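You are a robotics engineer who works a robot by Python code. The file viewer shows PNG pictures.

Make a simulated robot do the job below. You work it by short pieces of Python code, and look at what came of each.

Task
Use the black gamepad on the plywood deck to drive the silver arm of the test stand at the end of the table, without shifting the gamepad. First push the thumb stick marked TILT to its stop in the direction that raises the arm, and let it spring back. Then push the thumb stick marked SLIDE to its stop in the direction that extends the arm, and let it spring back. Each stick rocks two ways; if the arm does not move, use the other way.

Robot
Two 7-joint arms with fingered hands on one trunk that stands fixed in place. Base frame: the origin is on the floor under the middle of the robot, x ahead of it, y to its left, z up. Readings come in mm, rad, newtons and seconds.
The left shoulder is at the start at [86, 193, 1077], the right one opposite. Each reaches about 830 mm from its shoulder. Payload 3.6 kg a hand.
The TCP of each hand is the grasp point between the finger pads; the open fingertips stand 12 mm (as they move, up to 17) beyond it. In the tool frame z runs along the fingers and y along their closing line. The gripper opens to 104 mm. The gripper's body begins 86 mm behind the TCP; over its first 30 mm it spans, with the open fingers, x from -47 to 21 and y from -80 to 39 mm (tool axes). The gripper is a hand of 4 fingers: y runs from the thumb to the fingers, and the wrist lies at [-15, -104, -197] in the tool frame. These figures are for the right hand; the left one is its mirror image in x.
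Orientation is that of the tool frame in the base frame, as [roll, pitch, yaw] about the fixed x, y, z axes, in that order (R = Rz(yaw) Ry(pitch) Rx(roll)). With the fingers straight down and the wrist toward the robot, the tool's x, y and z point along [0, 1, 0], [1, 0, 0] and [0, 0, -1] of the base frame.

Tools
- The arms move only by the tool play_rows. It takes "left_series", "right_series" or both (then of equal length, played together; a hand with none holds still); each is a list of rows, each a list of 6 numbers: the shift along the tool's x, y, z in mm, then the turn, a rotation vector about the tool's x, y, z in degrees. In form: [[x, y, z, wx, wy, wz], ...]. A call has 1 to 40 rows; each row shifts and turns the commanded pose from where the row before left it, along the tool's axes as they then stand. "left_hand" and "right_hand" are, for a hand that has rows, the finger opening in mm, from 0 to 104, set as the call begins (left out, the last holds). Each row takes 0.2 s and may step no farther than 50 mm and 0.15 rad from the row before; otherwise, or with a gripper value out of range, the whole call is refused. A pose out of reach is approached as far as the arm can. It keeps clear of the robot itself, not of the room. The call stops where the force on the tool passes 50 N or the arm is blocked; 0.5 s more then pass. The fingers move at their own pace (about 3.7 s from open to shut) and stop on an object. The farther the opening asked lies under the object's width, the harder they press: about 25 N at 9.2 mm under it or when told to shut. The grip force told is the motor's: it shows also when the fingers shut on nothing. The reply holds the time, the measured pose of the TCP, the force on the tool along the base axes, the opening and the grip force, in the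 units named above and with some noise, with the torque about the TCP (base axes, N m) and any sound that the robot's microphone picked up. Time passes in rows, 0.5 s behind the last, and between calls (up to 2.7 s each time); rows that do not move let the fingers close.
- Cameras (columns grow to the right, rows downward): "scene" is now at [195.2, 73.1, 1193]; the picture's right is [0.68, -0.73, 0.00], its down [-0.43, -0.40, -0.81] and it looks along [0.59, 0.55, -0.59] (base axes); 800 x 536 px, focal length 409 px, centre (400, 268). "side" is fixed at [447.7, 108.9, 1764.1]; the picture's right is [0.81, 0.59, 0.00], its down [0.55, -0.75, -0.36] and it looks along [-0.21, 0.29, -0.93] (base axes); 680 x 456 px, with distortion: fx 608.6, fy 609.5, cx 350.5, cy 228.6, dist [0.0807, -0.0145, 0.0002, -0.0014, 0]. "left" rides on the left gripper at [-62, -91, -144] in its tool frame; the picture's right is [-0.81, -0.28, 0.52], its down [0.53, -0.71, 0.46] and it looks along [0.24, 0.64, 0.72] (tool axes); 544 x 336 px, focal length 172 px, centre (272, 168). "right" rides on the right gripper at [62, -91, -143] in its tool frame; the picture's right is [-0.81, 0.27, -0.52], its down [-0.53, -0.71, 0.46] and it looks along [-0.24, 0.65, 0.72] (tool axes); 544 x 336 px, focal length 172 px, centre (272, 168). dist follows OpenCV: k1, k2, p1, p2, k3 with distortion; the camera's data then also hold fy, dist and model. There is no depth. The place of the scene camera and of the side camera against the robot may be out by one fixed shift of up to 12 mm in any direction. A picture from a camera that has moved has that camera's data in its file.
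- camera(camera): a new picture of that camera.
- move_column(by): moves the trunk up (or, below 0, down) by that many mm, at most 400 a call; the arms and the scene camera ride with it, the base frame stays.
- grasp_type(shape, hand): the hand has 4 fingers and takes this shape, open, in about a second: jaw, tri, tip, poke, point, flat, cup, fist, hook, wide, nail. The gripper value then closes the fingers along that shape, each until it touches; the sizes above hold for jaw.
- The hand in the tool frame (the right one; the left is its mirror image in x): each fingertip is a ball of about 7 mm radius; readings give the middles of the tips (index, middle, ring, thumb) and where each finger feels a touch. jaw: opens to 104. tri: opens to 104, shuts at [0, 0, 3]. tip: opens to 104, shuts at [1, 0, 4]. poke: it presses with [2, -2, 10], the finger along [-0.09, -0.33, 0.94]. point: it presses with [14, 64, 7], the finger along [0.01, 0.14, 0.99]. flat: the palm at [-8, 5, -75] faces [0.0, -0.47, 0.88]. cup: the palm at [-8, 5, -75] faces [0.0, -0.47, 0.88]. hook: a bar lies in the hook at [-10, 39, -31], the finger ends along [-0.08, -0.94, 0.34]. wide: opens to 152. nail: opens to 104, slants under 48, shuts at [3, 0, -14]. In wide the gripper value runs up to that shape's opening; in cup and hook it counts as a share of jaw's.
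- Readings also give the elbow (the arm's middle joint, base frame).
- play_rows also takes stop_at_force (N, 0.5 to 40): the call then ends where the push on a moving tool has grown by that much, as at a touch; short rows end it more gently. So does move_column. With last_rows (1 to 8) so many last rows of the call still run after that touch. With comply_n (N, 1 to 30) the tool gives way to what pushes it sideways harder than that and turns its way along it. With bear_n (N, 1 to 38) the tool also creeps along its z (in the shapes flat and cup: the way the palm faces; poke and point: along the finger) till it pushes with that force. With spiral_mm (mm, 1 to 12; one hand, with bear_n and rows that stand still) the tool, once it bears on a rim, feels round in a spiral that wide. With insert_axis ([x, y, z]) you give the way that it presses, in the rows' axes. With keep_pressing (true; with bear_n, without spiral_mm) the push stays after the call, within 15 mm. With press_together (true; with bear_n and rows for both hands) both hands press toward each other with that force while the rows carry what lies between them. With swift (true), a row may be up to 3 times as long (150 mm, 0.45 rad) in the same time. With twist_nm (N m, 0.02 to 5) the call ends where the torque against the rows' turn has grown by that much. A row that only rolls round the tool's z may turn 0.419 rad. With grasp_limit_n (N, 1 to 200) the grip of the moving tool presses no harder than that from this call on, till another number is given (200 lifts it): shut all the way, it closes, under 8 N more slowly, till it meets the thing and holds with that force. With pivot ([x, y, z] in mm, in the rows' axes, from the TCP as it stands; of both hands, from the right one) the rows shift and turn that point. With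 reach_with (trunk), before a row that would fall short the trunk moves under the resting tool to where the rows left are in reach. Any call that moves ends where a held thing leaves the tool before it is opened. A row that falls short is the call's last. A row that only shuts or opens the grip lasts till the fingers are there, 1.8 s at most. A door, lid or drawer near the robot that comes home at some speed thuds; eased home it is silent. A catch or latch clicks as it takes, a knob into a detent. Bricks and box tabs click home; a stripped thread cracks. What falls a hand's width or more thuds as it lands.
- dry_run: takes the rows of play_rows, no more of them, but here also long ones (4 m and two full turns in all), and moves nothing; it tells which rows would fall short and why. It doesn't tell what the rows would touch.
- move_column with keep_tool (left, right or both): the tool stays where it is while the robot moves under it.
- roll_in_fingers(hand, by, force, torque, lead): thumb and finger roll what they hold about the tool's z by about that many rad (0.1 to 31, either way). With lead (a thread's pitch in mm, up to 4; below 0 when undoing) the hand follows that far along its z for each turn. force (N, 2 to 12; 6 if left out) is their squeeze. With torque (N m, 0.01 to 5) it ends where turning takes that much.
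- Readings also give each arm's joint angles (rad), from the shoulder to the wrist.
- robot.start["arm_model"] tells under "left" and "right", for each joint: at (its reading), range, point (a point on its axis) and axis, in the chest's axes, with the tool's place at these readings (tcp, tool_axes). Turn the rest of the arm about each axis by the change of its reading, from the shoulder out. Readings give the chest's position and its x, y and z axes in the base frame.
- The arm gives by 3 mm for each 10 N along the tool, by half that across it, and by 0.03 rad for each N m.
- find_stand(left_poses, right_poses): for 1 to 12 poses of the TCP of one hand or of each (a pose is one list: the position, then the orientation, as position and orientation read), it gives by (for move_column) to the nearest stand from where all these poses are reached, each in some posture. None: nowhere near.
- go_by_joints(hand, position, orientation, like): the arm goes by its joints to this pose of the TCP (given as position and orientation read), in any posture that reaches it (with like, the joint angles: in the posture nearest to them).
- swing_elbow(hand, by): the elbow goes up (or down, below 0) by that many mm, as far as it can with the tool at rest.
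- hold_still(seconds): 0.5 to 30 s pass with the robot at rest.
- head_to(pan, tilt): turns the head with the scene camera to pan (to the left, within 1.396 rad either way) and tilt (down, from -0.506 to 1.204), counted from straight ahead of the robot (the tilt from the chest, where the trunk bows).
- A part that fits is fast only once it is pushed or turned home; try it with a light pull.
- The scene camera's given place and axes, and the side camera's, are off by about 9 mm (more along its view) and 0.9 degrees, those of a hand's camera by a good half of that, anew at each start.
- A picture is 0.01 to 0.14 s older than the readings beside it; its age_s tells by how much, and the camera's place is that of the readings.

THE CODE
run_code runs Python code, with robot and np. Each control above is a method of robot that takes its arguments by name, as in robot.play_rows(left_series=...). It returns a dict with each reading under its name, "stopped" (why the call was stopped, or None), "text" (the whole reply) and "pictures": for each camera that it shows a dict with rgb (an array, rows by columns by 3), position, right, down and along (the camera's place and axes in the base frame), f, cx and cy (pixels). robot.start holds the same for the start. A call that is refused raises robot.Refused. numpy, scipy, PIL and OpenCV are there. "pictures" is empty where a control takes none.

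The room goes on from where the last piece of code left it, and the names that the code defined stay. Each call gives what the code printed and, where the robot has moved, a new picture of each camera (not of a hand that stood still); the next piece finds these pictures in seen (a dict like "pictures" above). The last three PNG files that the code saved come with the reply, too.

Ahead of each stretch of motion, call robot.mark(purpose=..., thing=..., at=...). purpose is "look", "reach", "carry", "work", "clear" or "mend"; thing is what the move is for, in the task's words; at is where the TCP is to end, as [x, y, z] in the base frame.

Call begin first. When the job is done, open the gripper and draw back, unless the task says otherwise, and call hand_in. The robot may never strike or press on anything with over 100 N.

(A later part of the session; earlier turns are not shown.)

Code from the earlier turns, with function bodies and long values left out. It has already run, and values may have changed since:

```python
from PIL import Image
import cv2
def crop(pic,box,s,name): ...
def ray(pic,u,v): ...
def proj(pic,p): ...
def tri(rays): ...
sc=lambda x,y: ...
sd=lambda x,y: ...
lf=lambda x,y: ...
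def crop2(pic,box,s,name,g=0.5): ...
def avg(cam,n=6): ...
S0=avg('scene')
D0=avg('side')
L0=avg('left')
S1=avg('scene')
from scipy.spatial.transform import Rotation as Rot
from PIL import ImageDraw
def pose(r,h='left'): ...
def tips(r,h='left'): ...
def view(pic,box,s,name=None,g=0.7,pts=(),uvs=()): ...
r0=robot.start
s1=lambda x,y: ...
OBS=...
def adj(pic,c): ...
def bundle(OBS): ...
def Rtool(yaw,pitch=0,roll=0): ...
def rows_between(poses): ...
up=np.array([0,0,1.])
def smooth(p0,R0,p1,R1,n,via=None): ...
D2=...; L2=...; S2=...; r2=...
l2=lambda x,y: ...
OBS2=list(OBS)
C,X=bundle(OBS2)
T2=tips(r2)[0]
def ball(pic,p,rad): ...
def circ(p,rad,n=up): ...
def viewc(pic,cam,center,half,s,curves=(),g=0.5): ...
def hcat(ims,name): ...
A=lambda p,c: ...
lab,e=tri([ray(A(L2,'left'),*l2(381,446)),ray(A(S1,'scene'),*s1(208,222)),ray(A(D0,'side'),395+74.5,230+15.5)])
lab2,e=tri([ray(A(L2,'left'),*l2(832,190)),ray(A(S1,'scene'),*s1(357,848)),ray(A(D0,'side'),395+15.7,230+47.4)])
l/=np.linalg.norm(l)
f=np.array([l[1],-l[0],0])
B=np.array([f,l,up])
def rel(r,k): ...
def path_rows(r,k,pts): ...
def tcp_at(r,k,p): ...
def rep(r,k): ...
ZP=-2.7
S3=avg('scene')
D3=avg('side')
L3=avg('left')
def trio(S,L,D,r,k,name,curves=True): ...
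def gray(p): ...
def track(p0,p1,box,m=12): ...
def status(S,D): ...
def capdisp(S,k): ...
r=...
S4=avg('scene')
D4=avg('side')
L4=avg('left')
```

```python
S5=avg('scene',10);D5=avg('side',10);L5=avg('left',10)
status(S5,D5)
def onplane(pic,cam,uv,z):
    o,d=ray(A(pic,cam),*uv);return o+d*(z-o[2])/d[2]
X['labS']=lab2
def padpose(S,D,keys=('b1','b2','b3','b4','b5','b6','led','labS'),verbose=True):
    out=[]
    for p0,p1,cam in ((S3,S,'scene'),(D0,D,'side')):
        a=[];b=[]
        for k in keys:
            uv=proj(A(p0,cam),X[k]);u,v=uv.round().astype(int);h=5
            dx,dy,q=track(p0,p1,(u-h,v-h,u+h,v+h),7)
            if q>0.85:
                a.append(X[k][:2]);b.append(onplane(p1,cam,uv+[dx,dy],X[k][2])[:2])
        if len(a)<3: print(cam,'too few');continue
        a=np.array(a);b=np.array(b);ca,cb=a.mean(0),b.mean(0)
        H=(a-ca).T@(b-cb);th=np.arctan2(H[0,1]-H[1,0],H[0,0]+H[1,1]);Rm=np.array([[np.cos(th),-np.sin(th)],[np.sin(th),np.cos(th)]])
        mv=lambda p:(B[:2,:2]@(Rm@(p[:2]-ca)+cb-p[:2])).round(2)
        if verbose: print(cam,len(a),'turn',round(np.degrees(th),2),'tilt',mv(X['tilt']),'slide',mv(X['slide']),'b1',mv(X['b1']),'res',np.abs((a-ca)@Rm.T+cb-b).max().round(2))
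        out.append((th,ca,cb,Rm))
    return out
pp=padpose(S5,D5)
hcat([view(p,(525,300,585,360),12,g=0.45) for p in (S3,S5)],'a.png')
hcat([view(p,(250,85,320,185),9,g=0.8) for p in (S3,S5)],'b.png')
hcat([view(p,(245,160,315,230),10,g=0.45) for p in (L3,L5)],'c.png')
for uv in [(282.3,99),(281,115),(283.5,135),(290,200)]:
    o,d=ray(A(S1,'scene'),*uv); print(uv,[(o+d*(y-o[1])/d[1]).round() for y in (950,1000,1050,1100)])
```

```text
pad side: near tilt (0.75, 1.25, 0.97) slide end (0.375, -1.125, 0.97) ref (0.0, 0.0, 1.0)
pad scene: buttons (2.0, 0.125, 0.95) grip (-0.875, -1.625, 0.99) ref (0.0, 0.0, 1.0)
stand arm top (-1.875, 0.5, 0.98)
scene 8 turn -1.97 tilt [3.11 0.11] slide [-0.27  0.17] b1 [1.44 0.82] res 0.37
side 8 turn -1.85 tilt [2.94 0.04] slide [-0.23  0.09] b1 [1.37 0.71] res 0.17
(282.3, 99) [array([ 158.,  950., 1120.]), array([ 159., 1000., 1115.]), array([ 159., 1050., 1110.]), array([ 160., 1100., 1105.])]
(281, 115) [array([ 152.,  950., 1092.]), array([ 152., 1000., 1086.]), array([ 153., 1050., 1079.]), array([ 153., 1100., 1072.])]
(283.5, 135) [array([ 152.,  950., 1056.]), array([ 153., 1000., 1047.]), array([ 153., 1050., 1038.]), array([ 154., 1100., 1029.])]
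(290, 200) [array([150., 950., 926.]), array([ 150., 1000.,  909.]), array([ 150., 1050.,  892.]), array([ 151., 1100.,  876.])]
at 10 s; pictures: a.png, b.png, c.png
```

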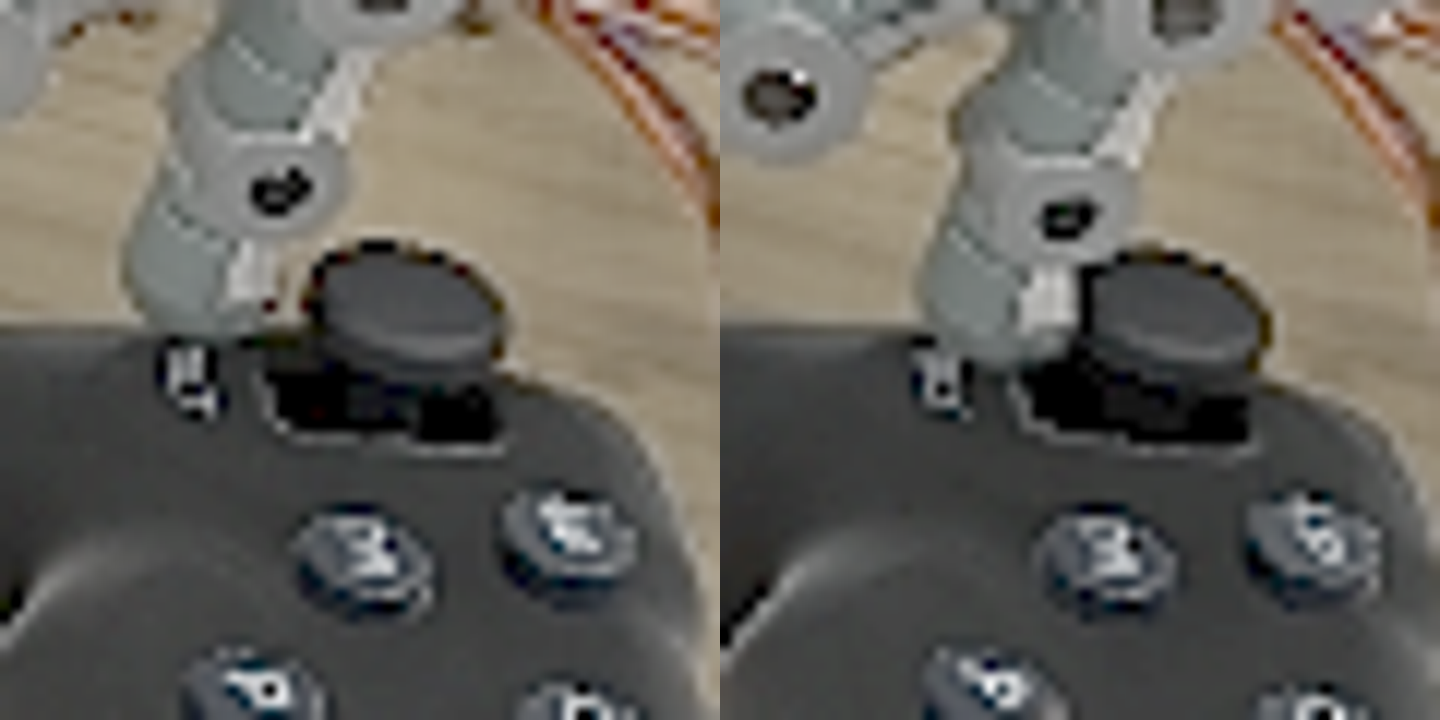

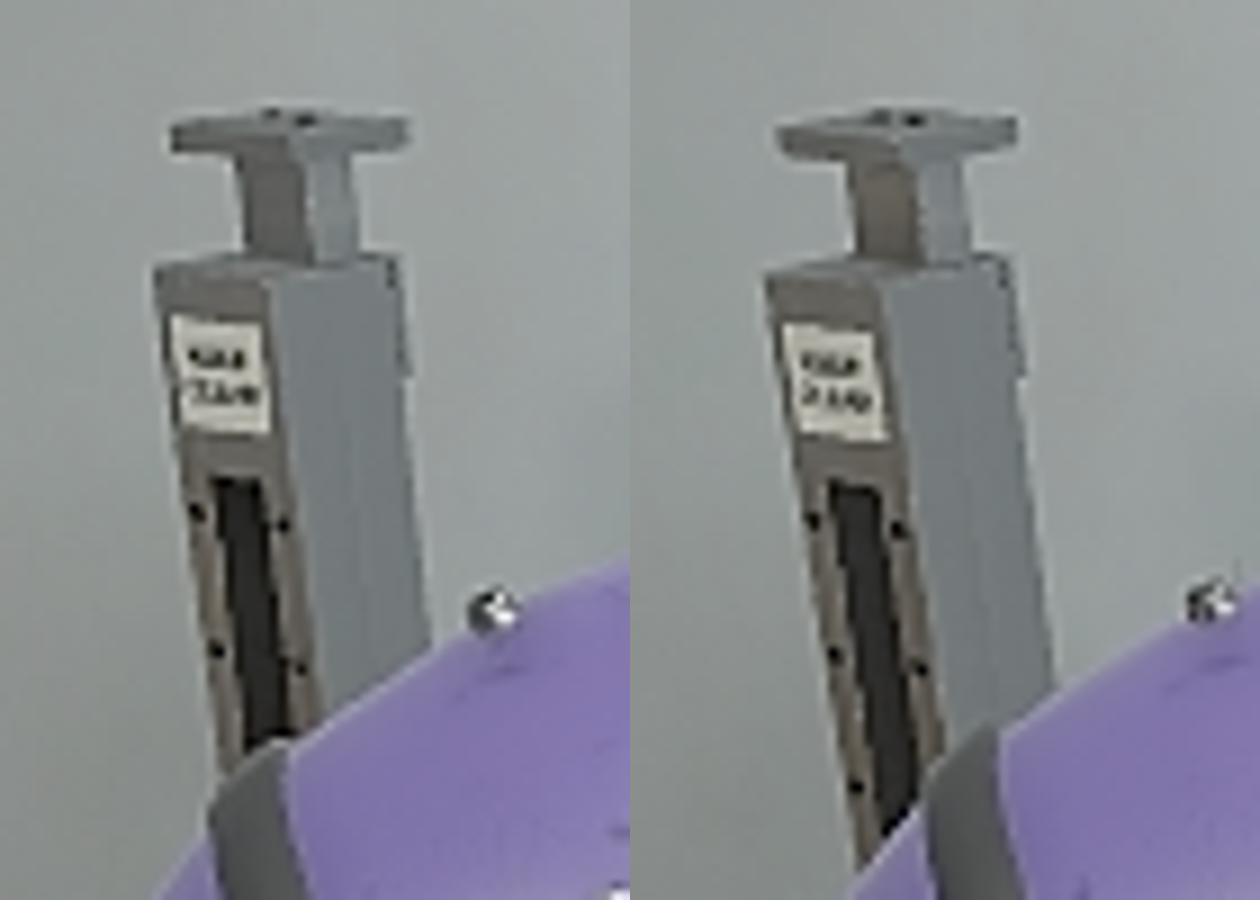

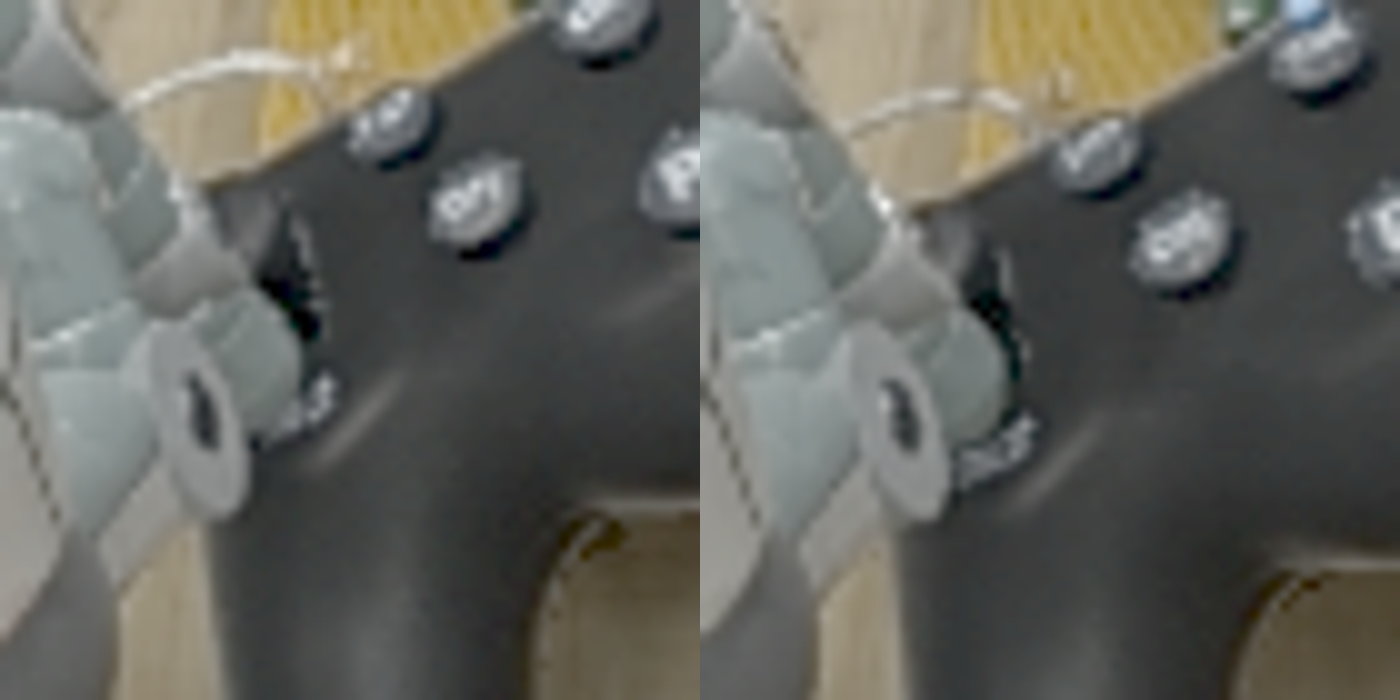

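```python
r=robot.hold_still(seconds=1.0);r6=r
print({k:v for k,v in r.items() if k.startswith('left')})
S6=avg('scene',10);D6=avg('side',10);L6=avg('left',4)
status(S6,D6);pp=padpose(S6,D6)
print('cap',track(S3,S6,(558,318,570,333),8),track(S5,S6,(561,318,574,333),8))
df=lambda a,b:np.clip(np.abs(a['rgb'].astype(int)-b['rgb'].astype(int))*4,0,255).astype(np.uint8)
Image.fromarray(df(S3,S6)).save('a.png');Image.fromarray(df(D3,D6)).save('b.png')
```

```text
{'left_position': [415.6, 426.1, 929.1], 'left_orientation': [2.969, 0.001, 1.148], 'left_force': [-0.9, 1.3, 0.8], 'left_mean force': [-0.46, 0.27, 0.25], 'left_moment': [0.0, 0.0, -0.04], 'left_gripper_width': 0.0, 'left_grasp_force': 0.1, 'left_shape': 'poke', 'left_fingertips': [[-1.8, -0.7, 2.3], [9.2, -4.3, -46.9], [25.8, -7.4, -54.5], [-6.1, -3.5, -41.1]], 'left_touch': [[-2.2, 8.1, 0.8], None, None, None], 'left_joint angles': [-0.168, 1.176, 1.114, 2.009, 1.698, -1.192, -0.335], 'left_elbow': [29.3, 492.2, 993.4]}
pad side: near tilt (0.75, 1.25, 0.97) slide end (0.375, -1.125, 0.97) ref (0.0, 0.0, 1.0)
pad scene: buttons (2.125, 0.25, 0.95) grip (-0.875, -1.5, 0.98) ref (0.0, 0.0, 1.0)
stand arm top (-3.0, 0.875, 0.96)
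scene 8 turn -1.99 tilt [3.17 0.09] slide [-0.24  0.15] b1 [1.49 0.81] res 0.33
side 8 turn -2.02 tilt [3.12 0.07] slide [-0.34  0.13] b1 [1.41 0.8 ] res 0.2
cap (4.625, 0.875, 0.98) (1.25, 0.375, 0.99)
at 11 s; pictures: scene, side, a.png, b.png
```

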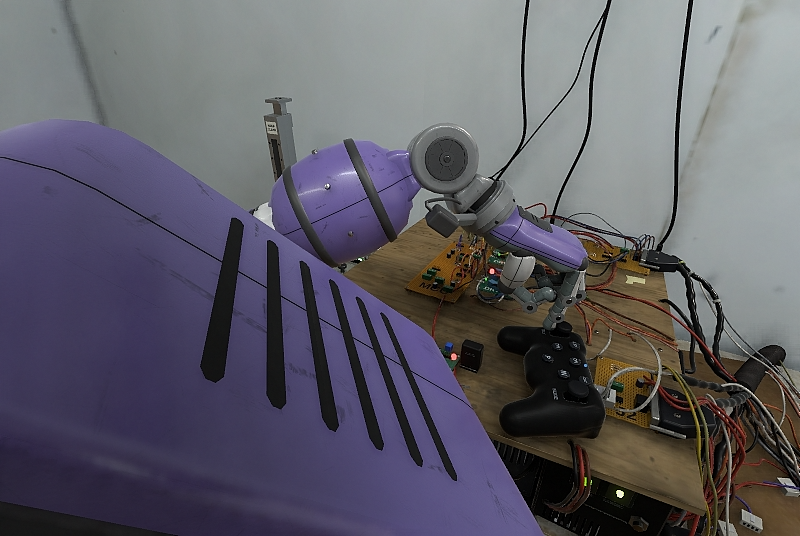

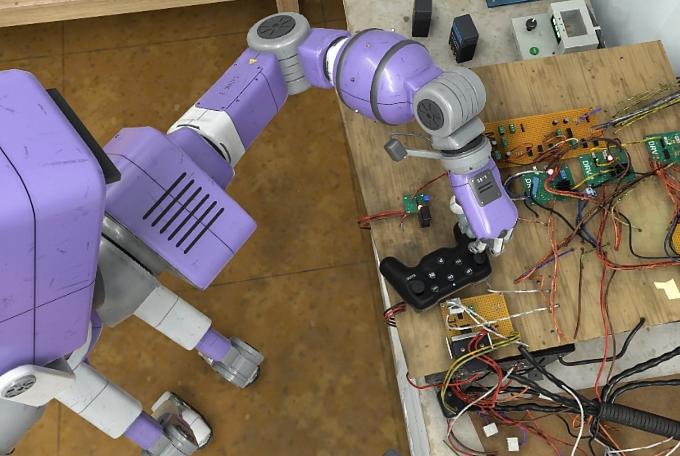

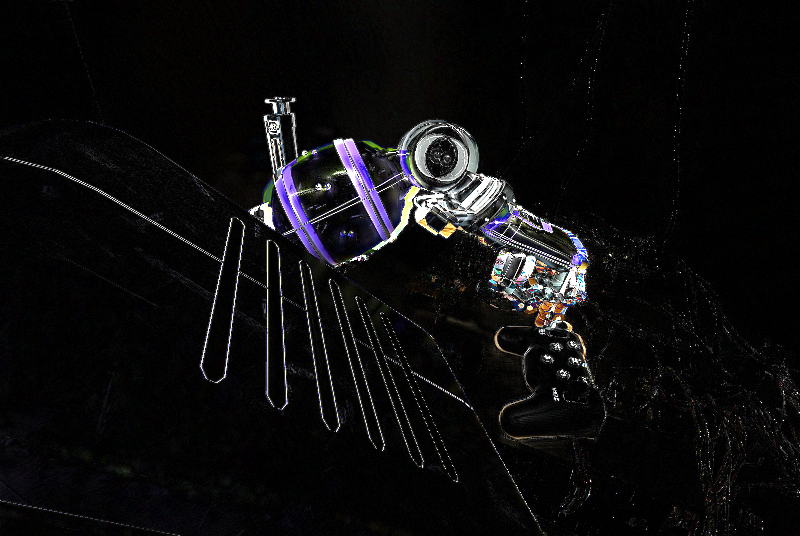

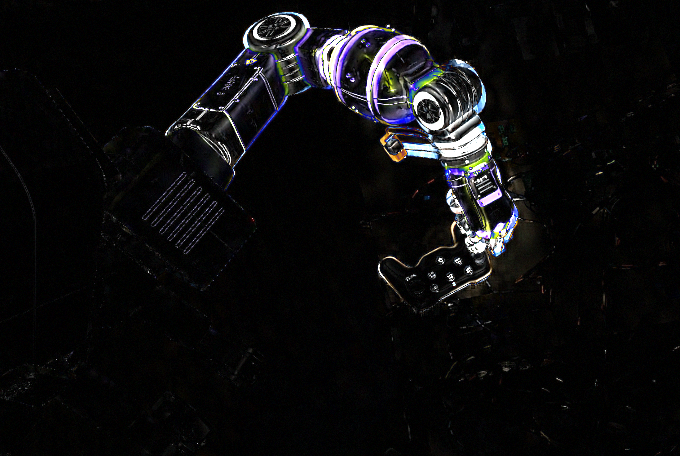

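```python
for n,Lx in (('L2',L2),('L4',L4),('L5',L5),('L6',L6)):
    print(n,'thumb hub',track(L3,Lx,(258,194,270,211),4),'thumb tip',track(L3,Lx,(241,172,255,186),4),'index mid',track(L3,Lx,(226,140,244,166),4),'index tip',track(L3,Lx,(264,186,274,198),4))
for n,Sx in (('S4',S4),('S5',S5),('S6',S6)):
    print(n,'hand',track(S3,Sx,(505,210,545,245),14),'PIP',track(S3,Sx,(551,294,563,305),14),'DIP',track(S3,Sx,(543,311,553,320),14),'cap',track(S3,Sx,(558,318,570,333),8),'label',track(S3,Sx,(536,329,545,337),8),'thumb',track(S3,Sx,(513,299,528,312),14))
for i in range(6):
    p=robot.camera(camera='scene')['pictures']['scene']
    print(p['age_s'],track(S6,p,(549,313,560,323),5),track(S6,p,(562,318,575,334),5))
hcat([view(p,(225,140,290,220),7,g=0.6) for p in (L3,L5,L6)],'a.png')
hcat([view(p,(510,265,590,355),6,g=0.5) for p in (S3,S5,S6)],'b.png')
q=A(S3,'scene');print((proj(q,X['tilt']+f)-proj(q,X['tilt'])),(proj(q,X['tilt']+up)-proj(q,X['tilt'])),(proj(q,X['tilt']+l)-proj(q,X['tilt'])))
```

```text
L2 thumb hub (-0.125, -0.125, 0.87) thumb tip (0.0, 0.0, 0.99) index mid (0.0, 0.0, 0.99) index tip (1.0, 1.125, 0.85)
L4 thumb hub (0.125, 0.375, 0.99) thumb tip (0.125, 0.375, 0.99) index mid (-0.125, 0.0, 1.0) index tip (1.0, 2.0, 0.97)
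L5 thumb hub (0.125, 0.375, 0.99) thumb tip (0.125, 0.375, 0.99) index mid (-0.125, 0.0, 1.0) index tip (1.0, 2.0, 0.97)
L6 thumb hub (0.125, 0.25, 0.98) thumb tip (0.125, 0.125, 0.99) index mid (0.0, -0.125, 0.99) index tip (-0.625, -0.625, 0.96)
S4 hand (1.75, -1.125, 0.79) PIP (6.75, 2.375, 0.96) DIP (5.5, 2.0, 0.91) cap (3.375, 0.375, 0.99) label (2.75, 0.5, 0.81) thumb (8.5, 2.75, 0.94)
S5 hand (1.75, -1.125, 0.79) PIP (6.75, 2.375, 0.96) DIP (5.5, 2.0, 0.91) cap (3.375, 0.375, 0.99) label (2.75, 0.5, 0.81) thumb (8.5, 2.75, 0.94)
S6 hand (1.75, -1.125, 0.8) PIP (12.125, 3.0, 0.96) DIP (10.0, 2.375, 0.89) cap (4.625, 0.875, 0.98) label (2.75, 0.375, 0.88) thumb (8.625, 2.5, 0.95)
0.041 (0.0, 0.0, 0.99) (0.0, 0.0, 1.0)
0.041 (0.0, 0.0, 0.99) (0.0, 0.0, 1.0)
0.041 (0.0, 0.0, 0.99) (0.0, 0.0, 1.0)
0.041 (0.0, 0.0, 0.99) (0.0, 0.0, 1.0)
0.041 (0.0, 0.0, 0.99) (0.0, 0.0, 1.0)
0.041 (0.0, 0.0, 0.99) (0.0, 0.0, 1.0)
[0.91242766 0.08690312] [ 0.17226468 -0.71629887] [-0.16566465 -0.51671095]
at 11 s; pictures: a.png, b.png
```

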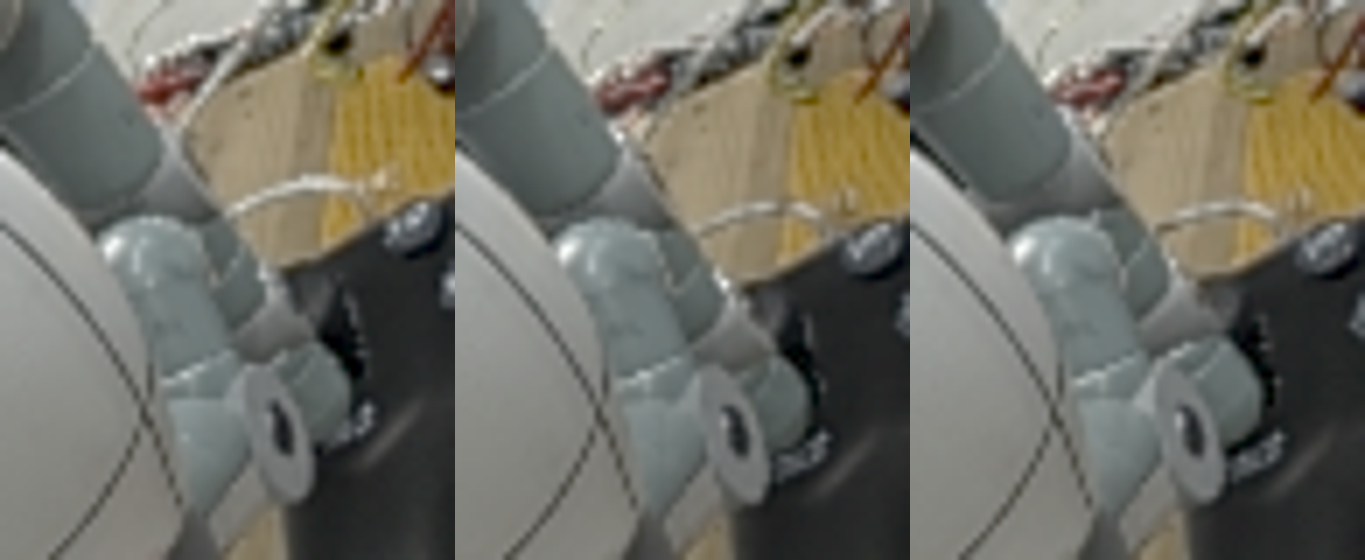

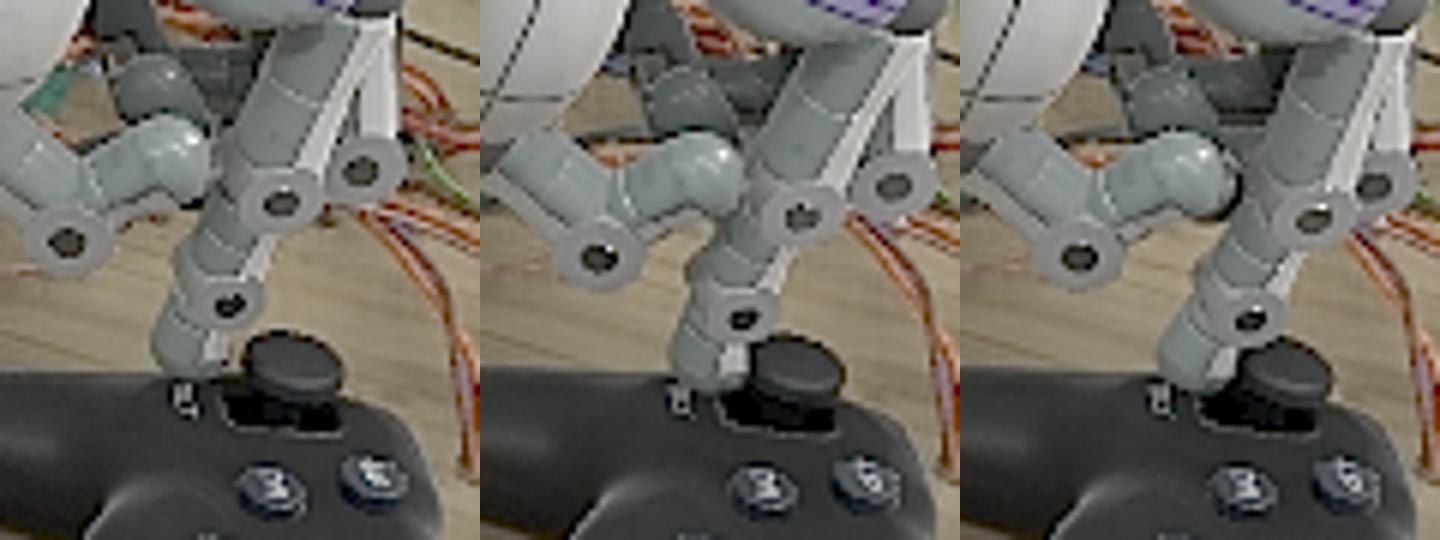

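```python
X0={k:v.copy() for k,v in X.items()};B0=B.copy()
th,ca,cb,Rm=pp[0]
for k in ('tilt','slide'):
    X[k+'2']=np.r_[Rm@(X[k][:2]-ca)+cb,X[k][2]]
l=X['tilt2']-X['slide2'];l[2]=0;l/=np.linalg.norm(l);f=np.array([l[1],-l[0],0]);B=np.array([f,l,up])
TIP=np.array([-2.5,1.0,2.8]);FD=np.array([0.09,-0.33,0.94]);FD/=np.linalg.norm(FD)
p0,R0=pose(r)
d0=R0@FD;ax=np.cross(d0,-up);w=ax/np.linalg.norm(ax)*np.arcsin(np.linalg.norm(ax));print(np.degrees(w))
RV=Rot.from_rotvec(w).as_matrix()@R0
def tcp_pose(k,p,R): return (X[k]+B.T@np.array(p,float)-R@TIP,R)
print('now',B@(p0+R0@TIP-X['tilt2']))
way=[((-15,-0.8,-3.3),0),((-18,-0.6,-2),0.03),((-19,-0.4,2),0.12),((-18,-0.2,7),0.26),((-14,0,11.5),0.44),((-8,0,14),0.62),((-2,0,14),0.8),((2.5,0,12.5),0.93),((4,0,10.5),1)]
ps=[(p0,R0)]+[tcp_pose('tilt2',p,Rot.from_rotvec(w*s).as_matrix()@R0) for p,s in way]
later=[tcp_pose('tilt2',(14,0,3),RV),tcp_pose('tilt2',(4,0,20),RV),tcp_pose('slide2',(4,0,20),RV),tcp_pose('slide2',(14,0,3),RV),tcp_pose('slide2',(-14,0,3),RV)]
d=robot.dry_run(left_series=rows_between(ps+later));print(d['text'])
if 'every row is in reach' in d['text']:
    robot.mark(purpose="mend",thing="thumb stick marked TILT",at=[float(v) for v in ps[-1][0].round()])
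    r7=r=robot.play_rows(left_series=rows_between(ps))
    rep(r,'tilt2');print(r['left_elbow'],r['chest position'])
    S7=avg('scene');D7=avg('side');L7=avg('left')
    status(S7,D7);pp=padpose(S7,D7)
    trio(S7,L7,D7,r,'tilt2','a.png')
```

```text
[-8.54617059 -6.49482793  0.        ]
now [-12.60390101  -0.94204198  -3.62290768]
every row is in reach
left fingertips at the last pose, as now bent (base frame): [[371.0, 337.0, 933.0], [359.0, 359.0, 977.0], [361.0, 376.0, 982.0], [355.0, 344.0, 973.0]]
t 13.0 stopped None tip [5.19 0.6  9.52] F [-0.4   1.25 -0.4 ] [-3.2, 0.7, 4.0] []
[28.3, 490.0, 986.0] [68.3, -1.3, 1087.9]
pad side: near tilt (0.75, 1.25, 0.98) slide end (0.375, -1.125, 0.97) ref (0.0, 0.0, 1.0)
pad scene: buttons (2.0, 0.125, 0.95) grip (-0.75, -1.625, 0.98) ref (0.0, 0.0, 1.0)
stand arm top (-4.375, 1.375, 0.92)
scene 8 turn -1.97 tilt [3.05 0.17] slide [-0.33  0.11] b1 [1.36 0.82] res 0.38
side 8 turn -1.81 tilt [2.89 0.18] slide [-0.22  0.12] b1 [1.33 0.77] res 0.23
at 13 s; pictures: scene, left, side, a.png
```

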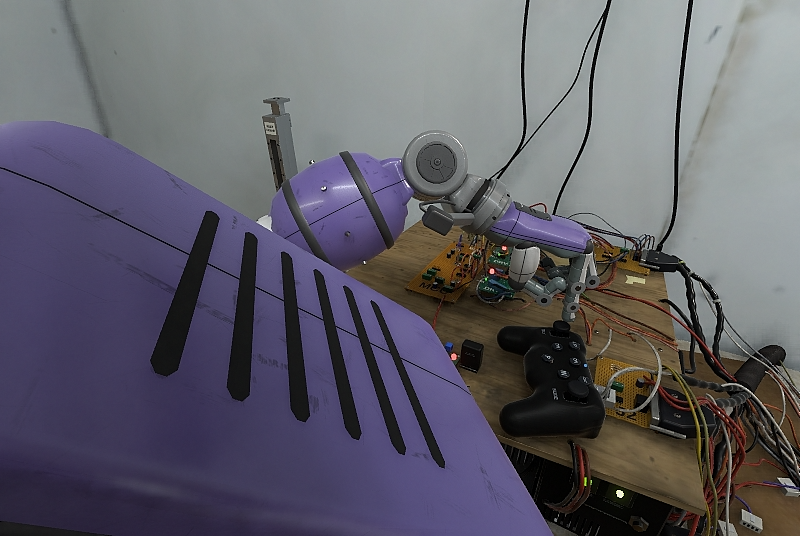

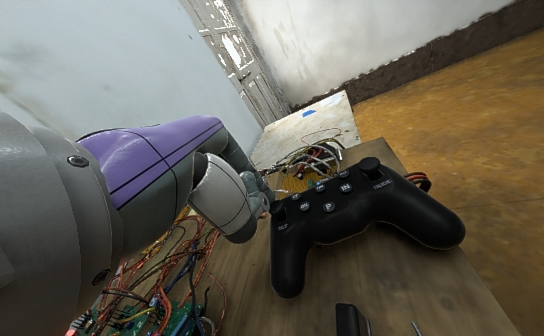

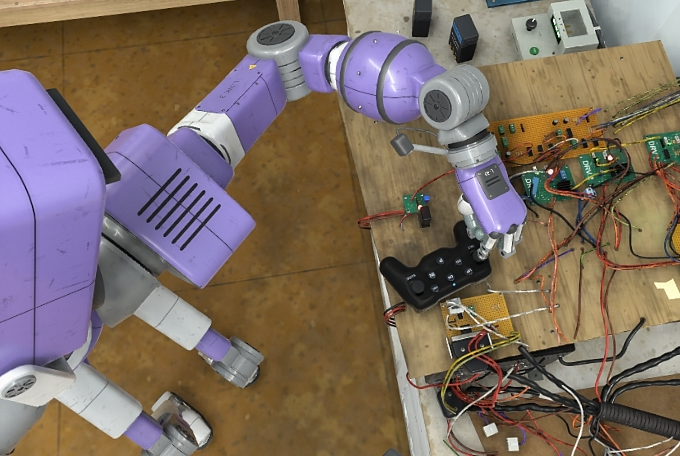

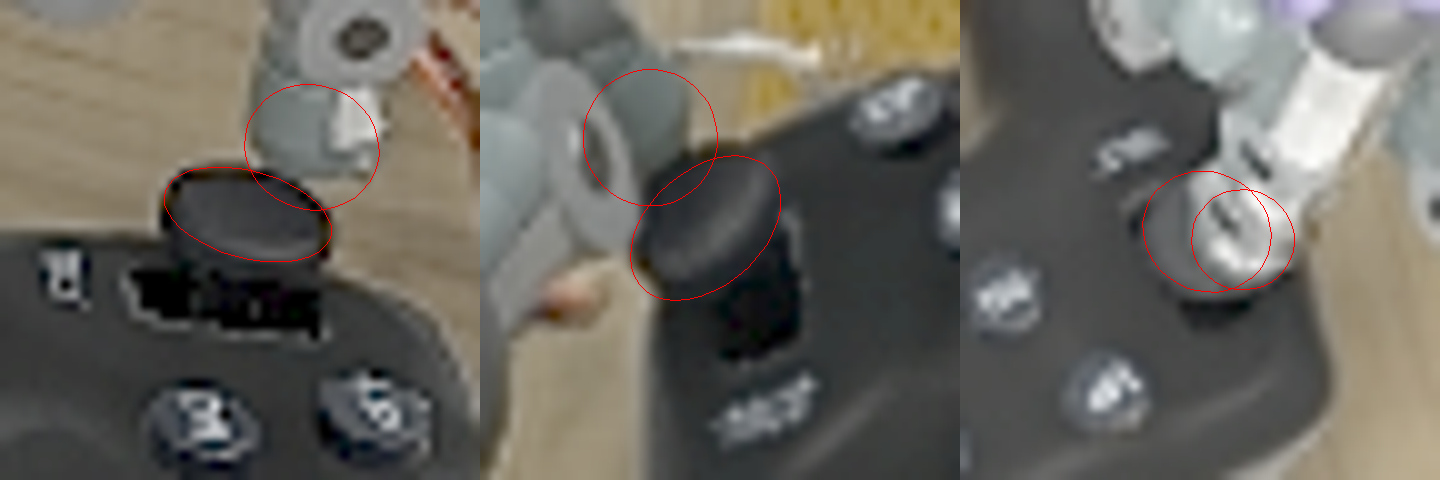

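```python
S7=avg('scene',16)
hcat([view(p,(250,85,320,195),9,g=0.8) for p in (S3,S7)],'a.png')
# composite of the arm at its start pose, with true verticals drawn
comp=dict(S1);c=S1['rgb'].copy();c[:160]=S3['rgb'][:160];comp['rgb']=c
box=(240,80,370,280);s=6
im=view(comp,box,s,g=0.7);d=ImageDraw.Draw(im);q=A(S1,'scene')
for uv in [(272,205),(308,200)]:
    o,dd=ray(q,*uv);p=o+dd*(1020-o[1])/dd[1]
    d.line([tuple((proj(q,p+up*z)-box[:2])*s) for z in (-80,240)],fill=(255,0,0))
im.save('b.png')
view(S0,(0,170,120,290),8,'c.png',g=0.6)
for b in [(267,95,297,104),(268,118,282,135),(270,136,288,162)]: print(track(S3,S7,b,10))
```

```text
(-5.625, 0.5, 0.93)
(-4.125, 1.75, 0.96)
(-3.125, 1.5, 0.96)
at 13 s; pictures: a.png, b.png, c.png
```

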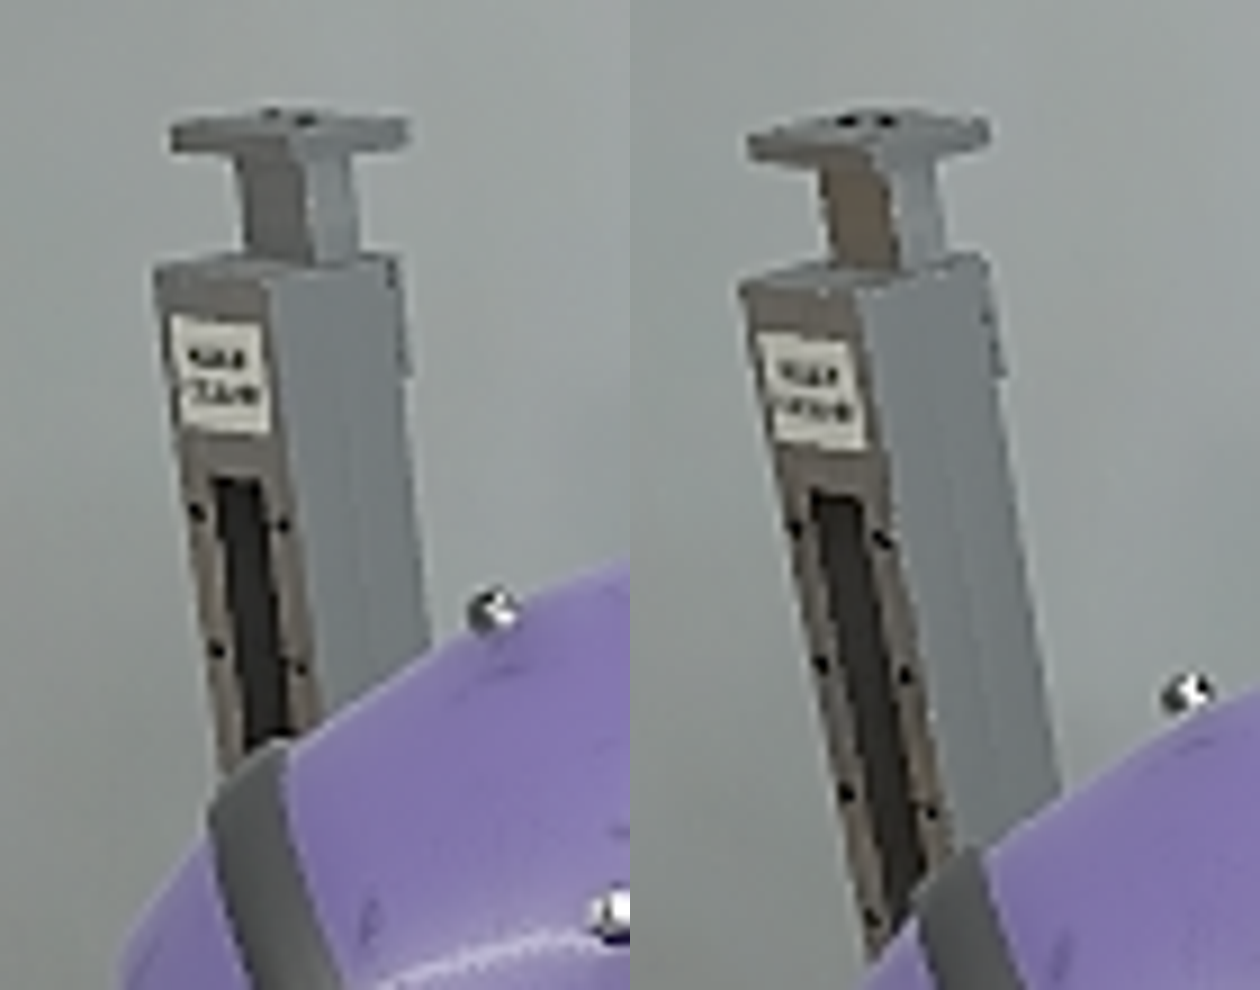

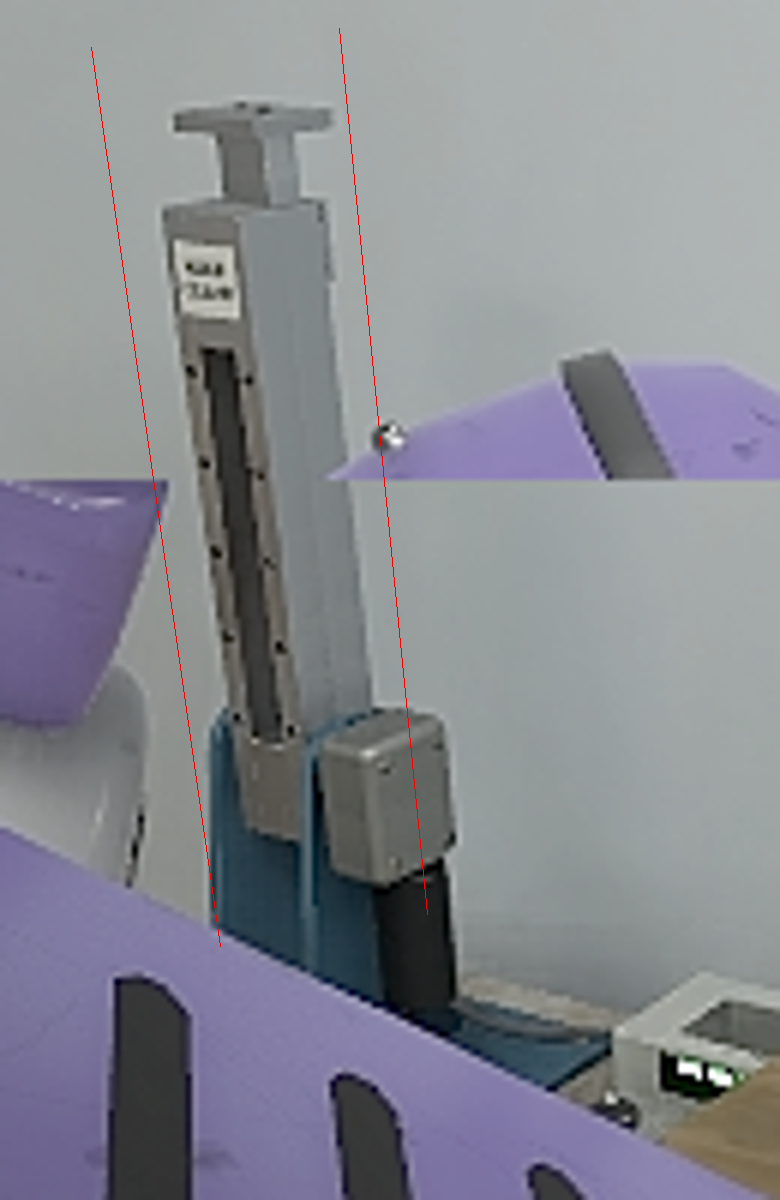

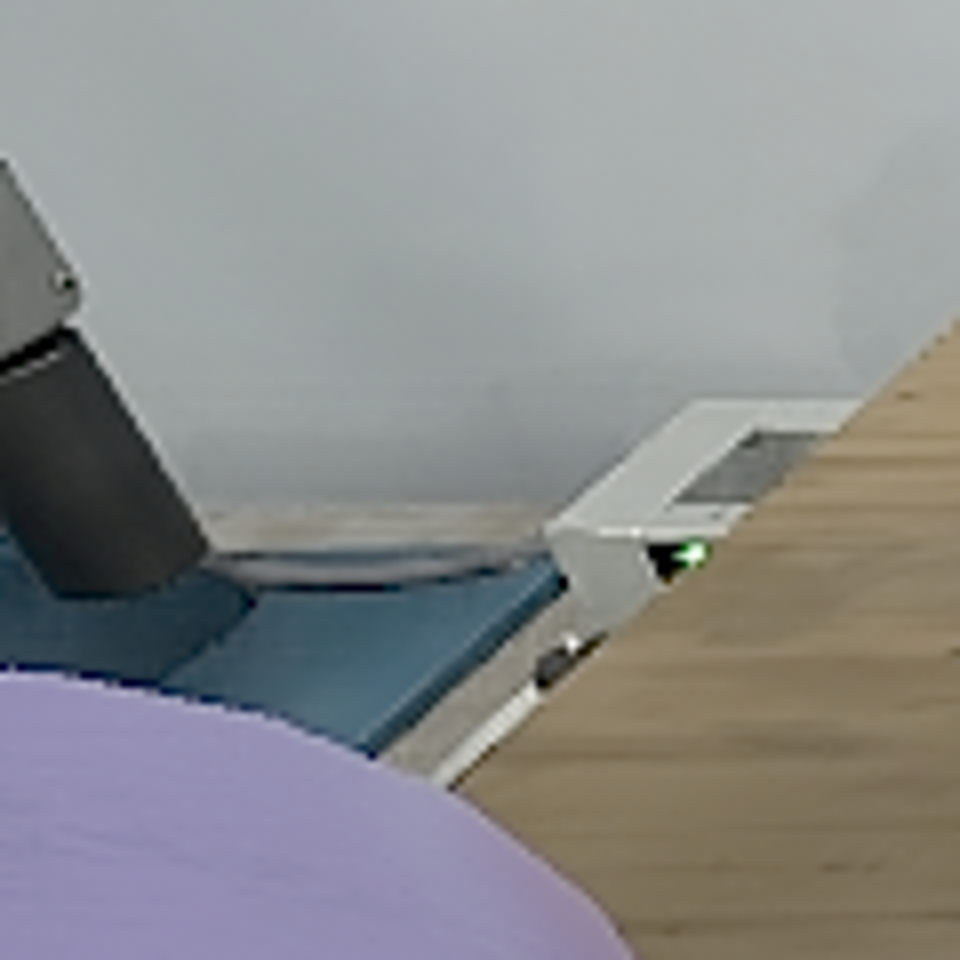

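```python
robot.mark(purpose="reach",thing="thumb stick marked TILT",at=tcp_at(r,'tilt2',(0.5,0,6)))
r=robot.play_rows(left_series=path_rows(r,'tilt2',[(2.5,0.2,9),(0.5,0,8)]))
rep(r,'tilt2')
r8=r=robot.play_rows(left_series=[[0]*6]*4,bear_n=4.5)
rep(r,'tilt2');print(r['text'])
S8=avg('scene');D8=avg('side');L8=avg('left')
status(S8,D8);pp=padpose(S8,D8)
trio(S8,L8,D8,r,'tilt2','a.png')
```

```text
t 13.7 stopped None tip [ 1.44 -0.6   8.63] F [ 0.4  -0.14  1.2 ] [-3.2, 0.7, 4.0] []
t 14.8 stopped None tip [ 1.7  -0.48  5.57] F [ 0.22 -0.22  4.8 ] [-2.3, 2.0, 2.4] ['left_touch: [[-0.4, 2.2, 9.6], -, -, -]']
time_s: 14.8
left_position: [427.5, 420.6, 937.1]
left_orientation: [2.8, 0.086, 1.138]
left_force: [0.1, -0.3, 4.8]
left_mean force: [0.12, -0.26, 1.32]
left_moment: [-0.06, -0.04, 0.02]
left_gripper_width: 0.0
left_grasp_force: 0.0
left_shape: poke
left_fingertips: [[-2.3, 2.0, 2.4], [9.2, -4.3, -46.9], [25.8, -7.4, -54.5], [-6.1, -3.5, -41.1]]
left_touch: [[-0.4, 2.2, 9.6], -, -, -]
left_joint angles: [-0.101, 1.114, 1.052, 1.962, 1.817, -1.093, -0.419]
left_elbow: [21.6, 483.3, 980.5]
right_position: [576.6, 39.2, 1124.5]
right_orientation: [3.138, -0.001, 1.57]
right_force: [1.0, 0.3, -0.2]
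right_mean force: [-0.15, 0.26, 0.28]
right_moment: [0.0, 0.0, 0.02]
right_gripper_width: 103.7
right_grasp_force: 0.1
right_shape: jaw
right_fingertips: [[6.3, 57.8, 3.1], [-11.5, 59.1, 4.5], [-28.4, 58.2, 0.1], [-0.2, -58.8, 1.8]]
right_joint angles: [2.616, 0.192, -1.407, 1.344, -1.784, 1.651, -2.012]
right_elbow: [362.8, -224.6, 1218.1]
left joints allow a turn about the tool's z of: [2.793, -2.967]
trunk travel left (down, up): [-307.0, 230.0]
chest position: [67.9, -1.7, 1088.0]
chest axes: [[0.8299, 0.0002, -0.558], [0.0, 1.0, 0.0004], [0.558, -0.0004, 0.8299]]
head pan, tilt: [1.302, 0.499]
pad side: near tilt (0.75, 1.25, 0.98) slide end (0.375, -1.125, 0.97) ref (0.0, 0.0, 1.0)
pad scene: buttons (1.875, 0.125, 0.95) grip (-0.75, -1.75, 0.98) ref (-0.125, -0.125, 0.99)
stand arm top (-4.25, 1.625, 0.93)
scene 8 turn -1.96 tilt [3.05 0.12] slide [-0.32  0.06] b1 [1.36 0.76] res 0.21
side 8 turn -1.9 tilt [2.98 0.19] slide [-0.28  0.14] b1 [1.35 0.82] res 0.24
at 15 s; pictures: scene, left, side, a.png
```

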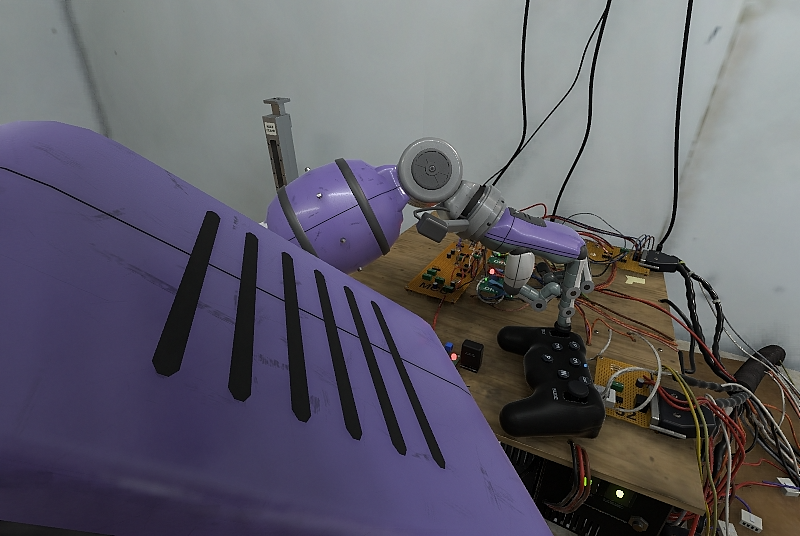

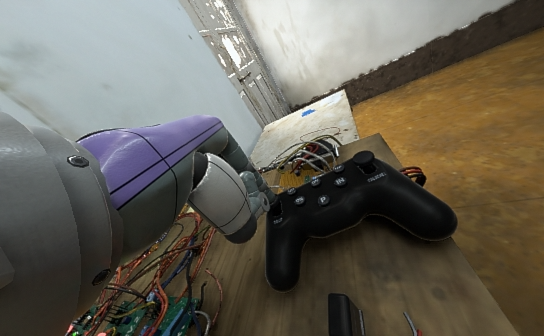

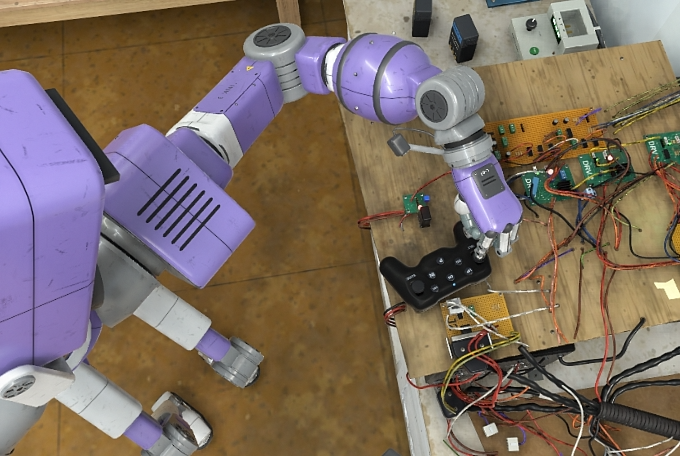

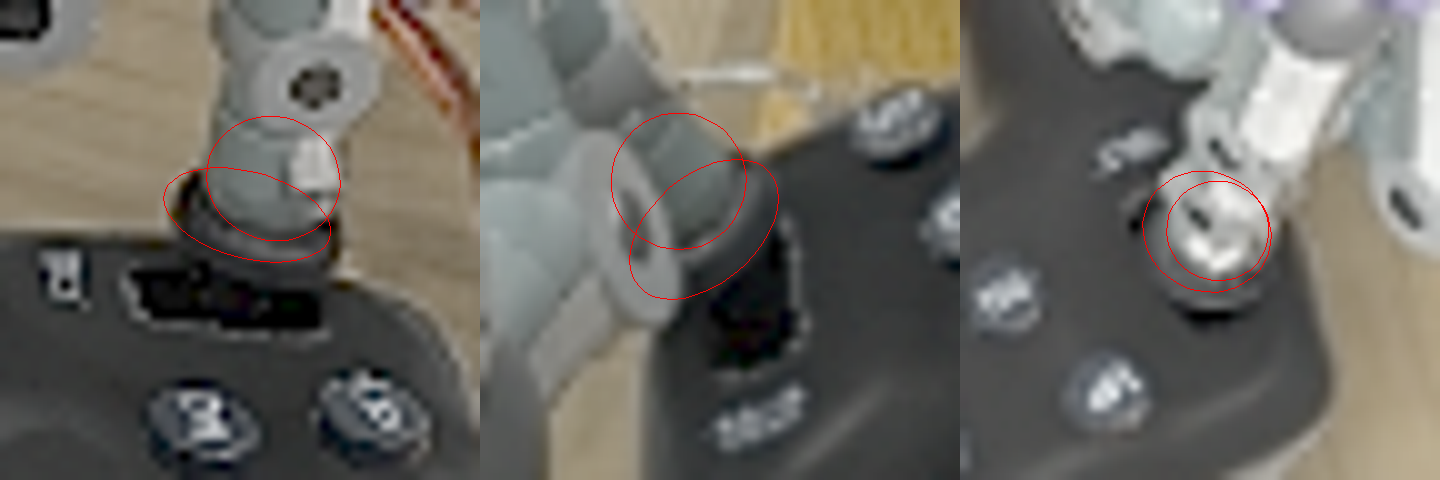

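```python
def drows(r,ds): 
    R=pose(r)[1]
    return [[float(v) for v in R.T@(B.T@np.array(d,float))]+[0,0,0] for d in ds]
def look(r,k,name='a.png'):
    S=avg('scene');D=avg('side');L=avg('left',3)
    rep(r,k)
    if 'left_mean force' in r: print('meanF',(B@r['left_mean force']).round(2))
    print('stand arm',track(S3,S,(264,92,300,140),40),'ref',track(S3,S,(600,360,660,410),4))
    padpose(S,D)
    trio(S,L,D,r,k,name)
    return S,D,L
robot.mark(purpose="work",thing="thumb stick marked TILT",at=tcp_at(r,'tilt2',(-5,0,5)))
r9=r=robot.play_rows(left_series=drows(r,[(-0.8,0,0),(-1.2,0,0),(-1.3,0,0),(-1.3,0,-0.1),(-1.1,0,-0.1),(-0.8,0,-0.1)]+[(0,0,0)]*7),bear_n=4.5)
S9,D9,L9=look(r,'tilt2')
hcat([view(p,(250,85,320,195),6,g=0.8) for p in (S3,S8,S9)],'b.png')
```

```text
t 17.8 stopped None tip [-3.74 -0.1   4.21] F [ 0.85 -1.03  4.  ] [-1.7, 2.0, 3.7] ['left_touch: [[-2.4, 4.9, 10.3], -, -, -]']
meanF [-0.12 -0.39  4.22]
stand arm (-0.375, 0.375, 0.99) ref (-0.125, -0.125, 0.99)
scene 8 turn -1.95 tilt [3.05 0.11] slide [-0.29  0.05] b1 [1.38 0.76] res 0.23
side 8 turn -1.91 tilt [2.97 0.24] slide [-0.31  0.18] b1 [1.32 0.87] res 0.24
at 18 s; pictures: scene, left, side, a.png, b.png
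```

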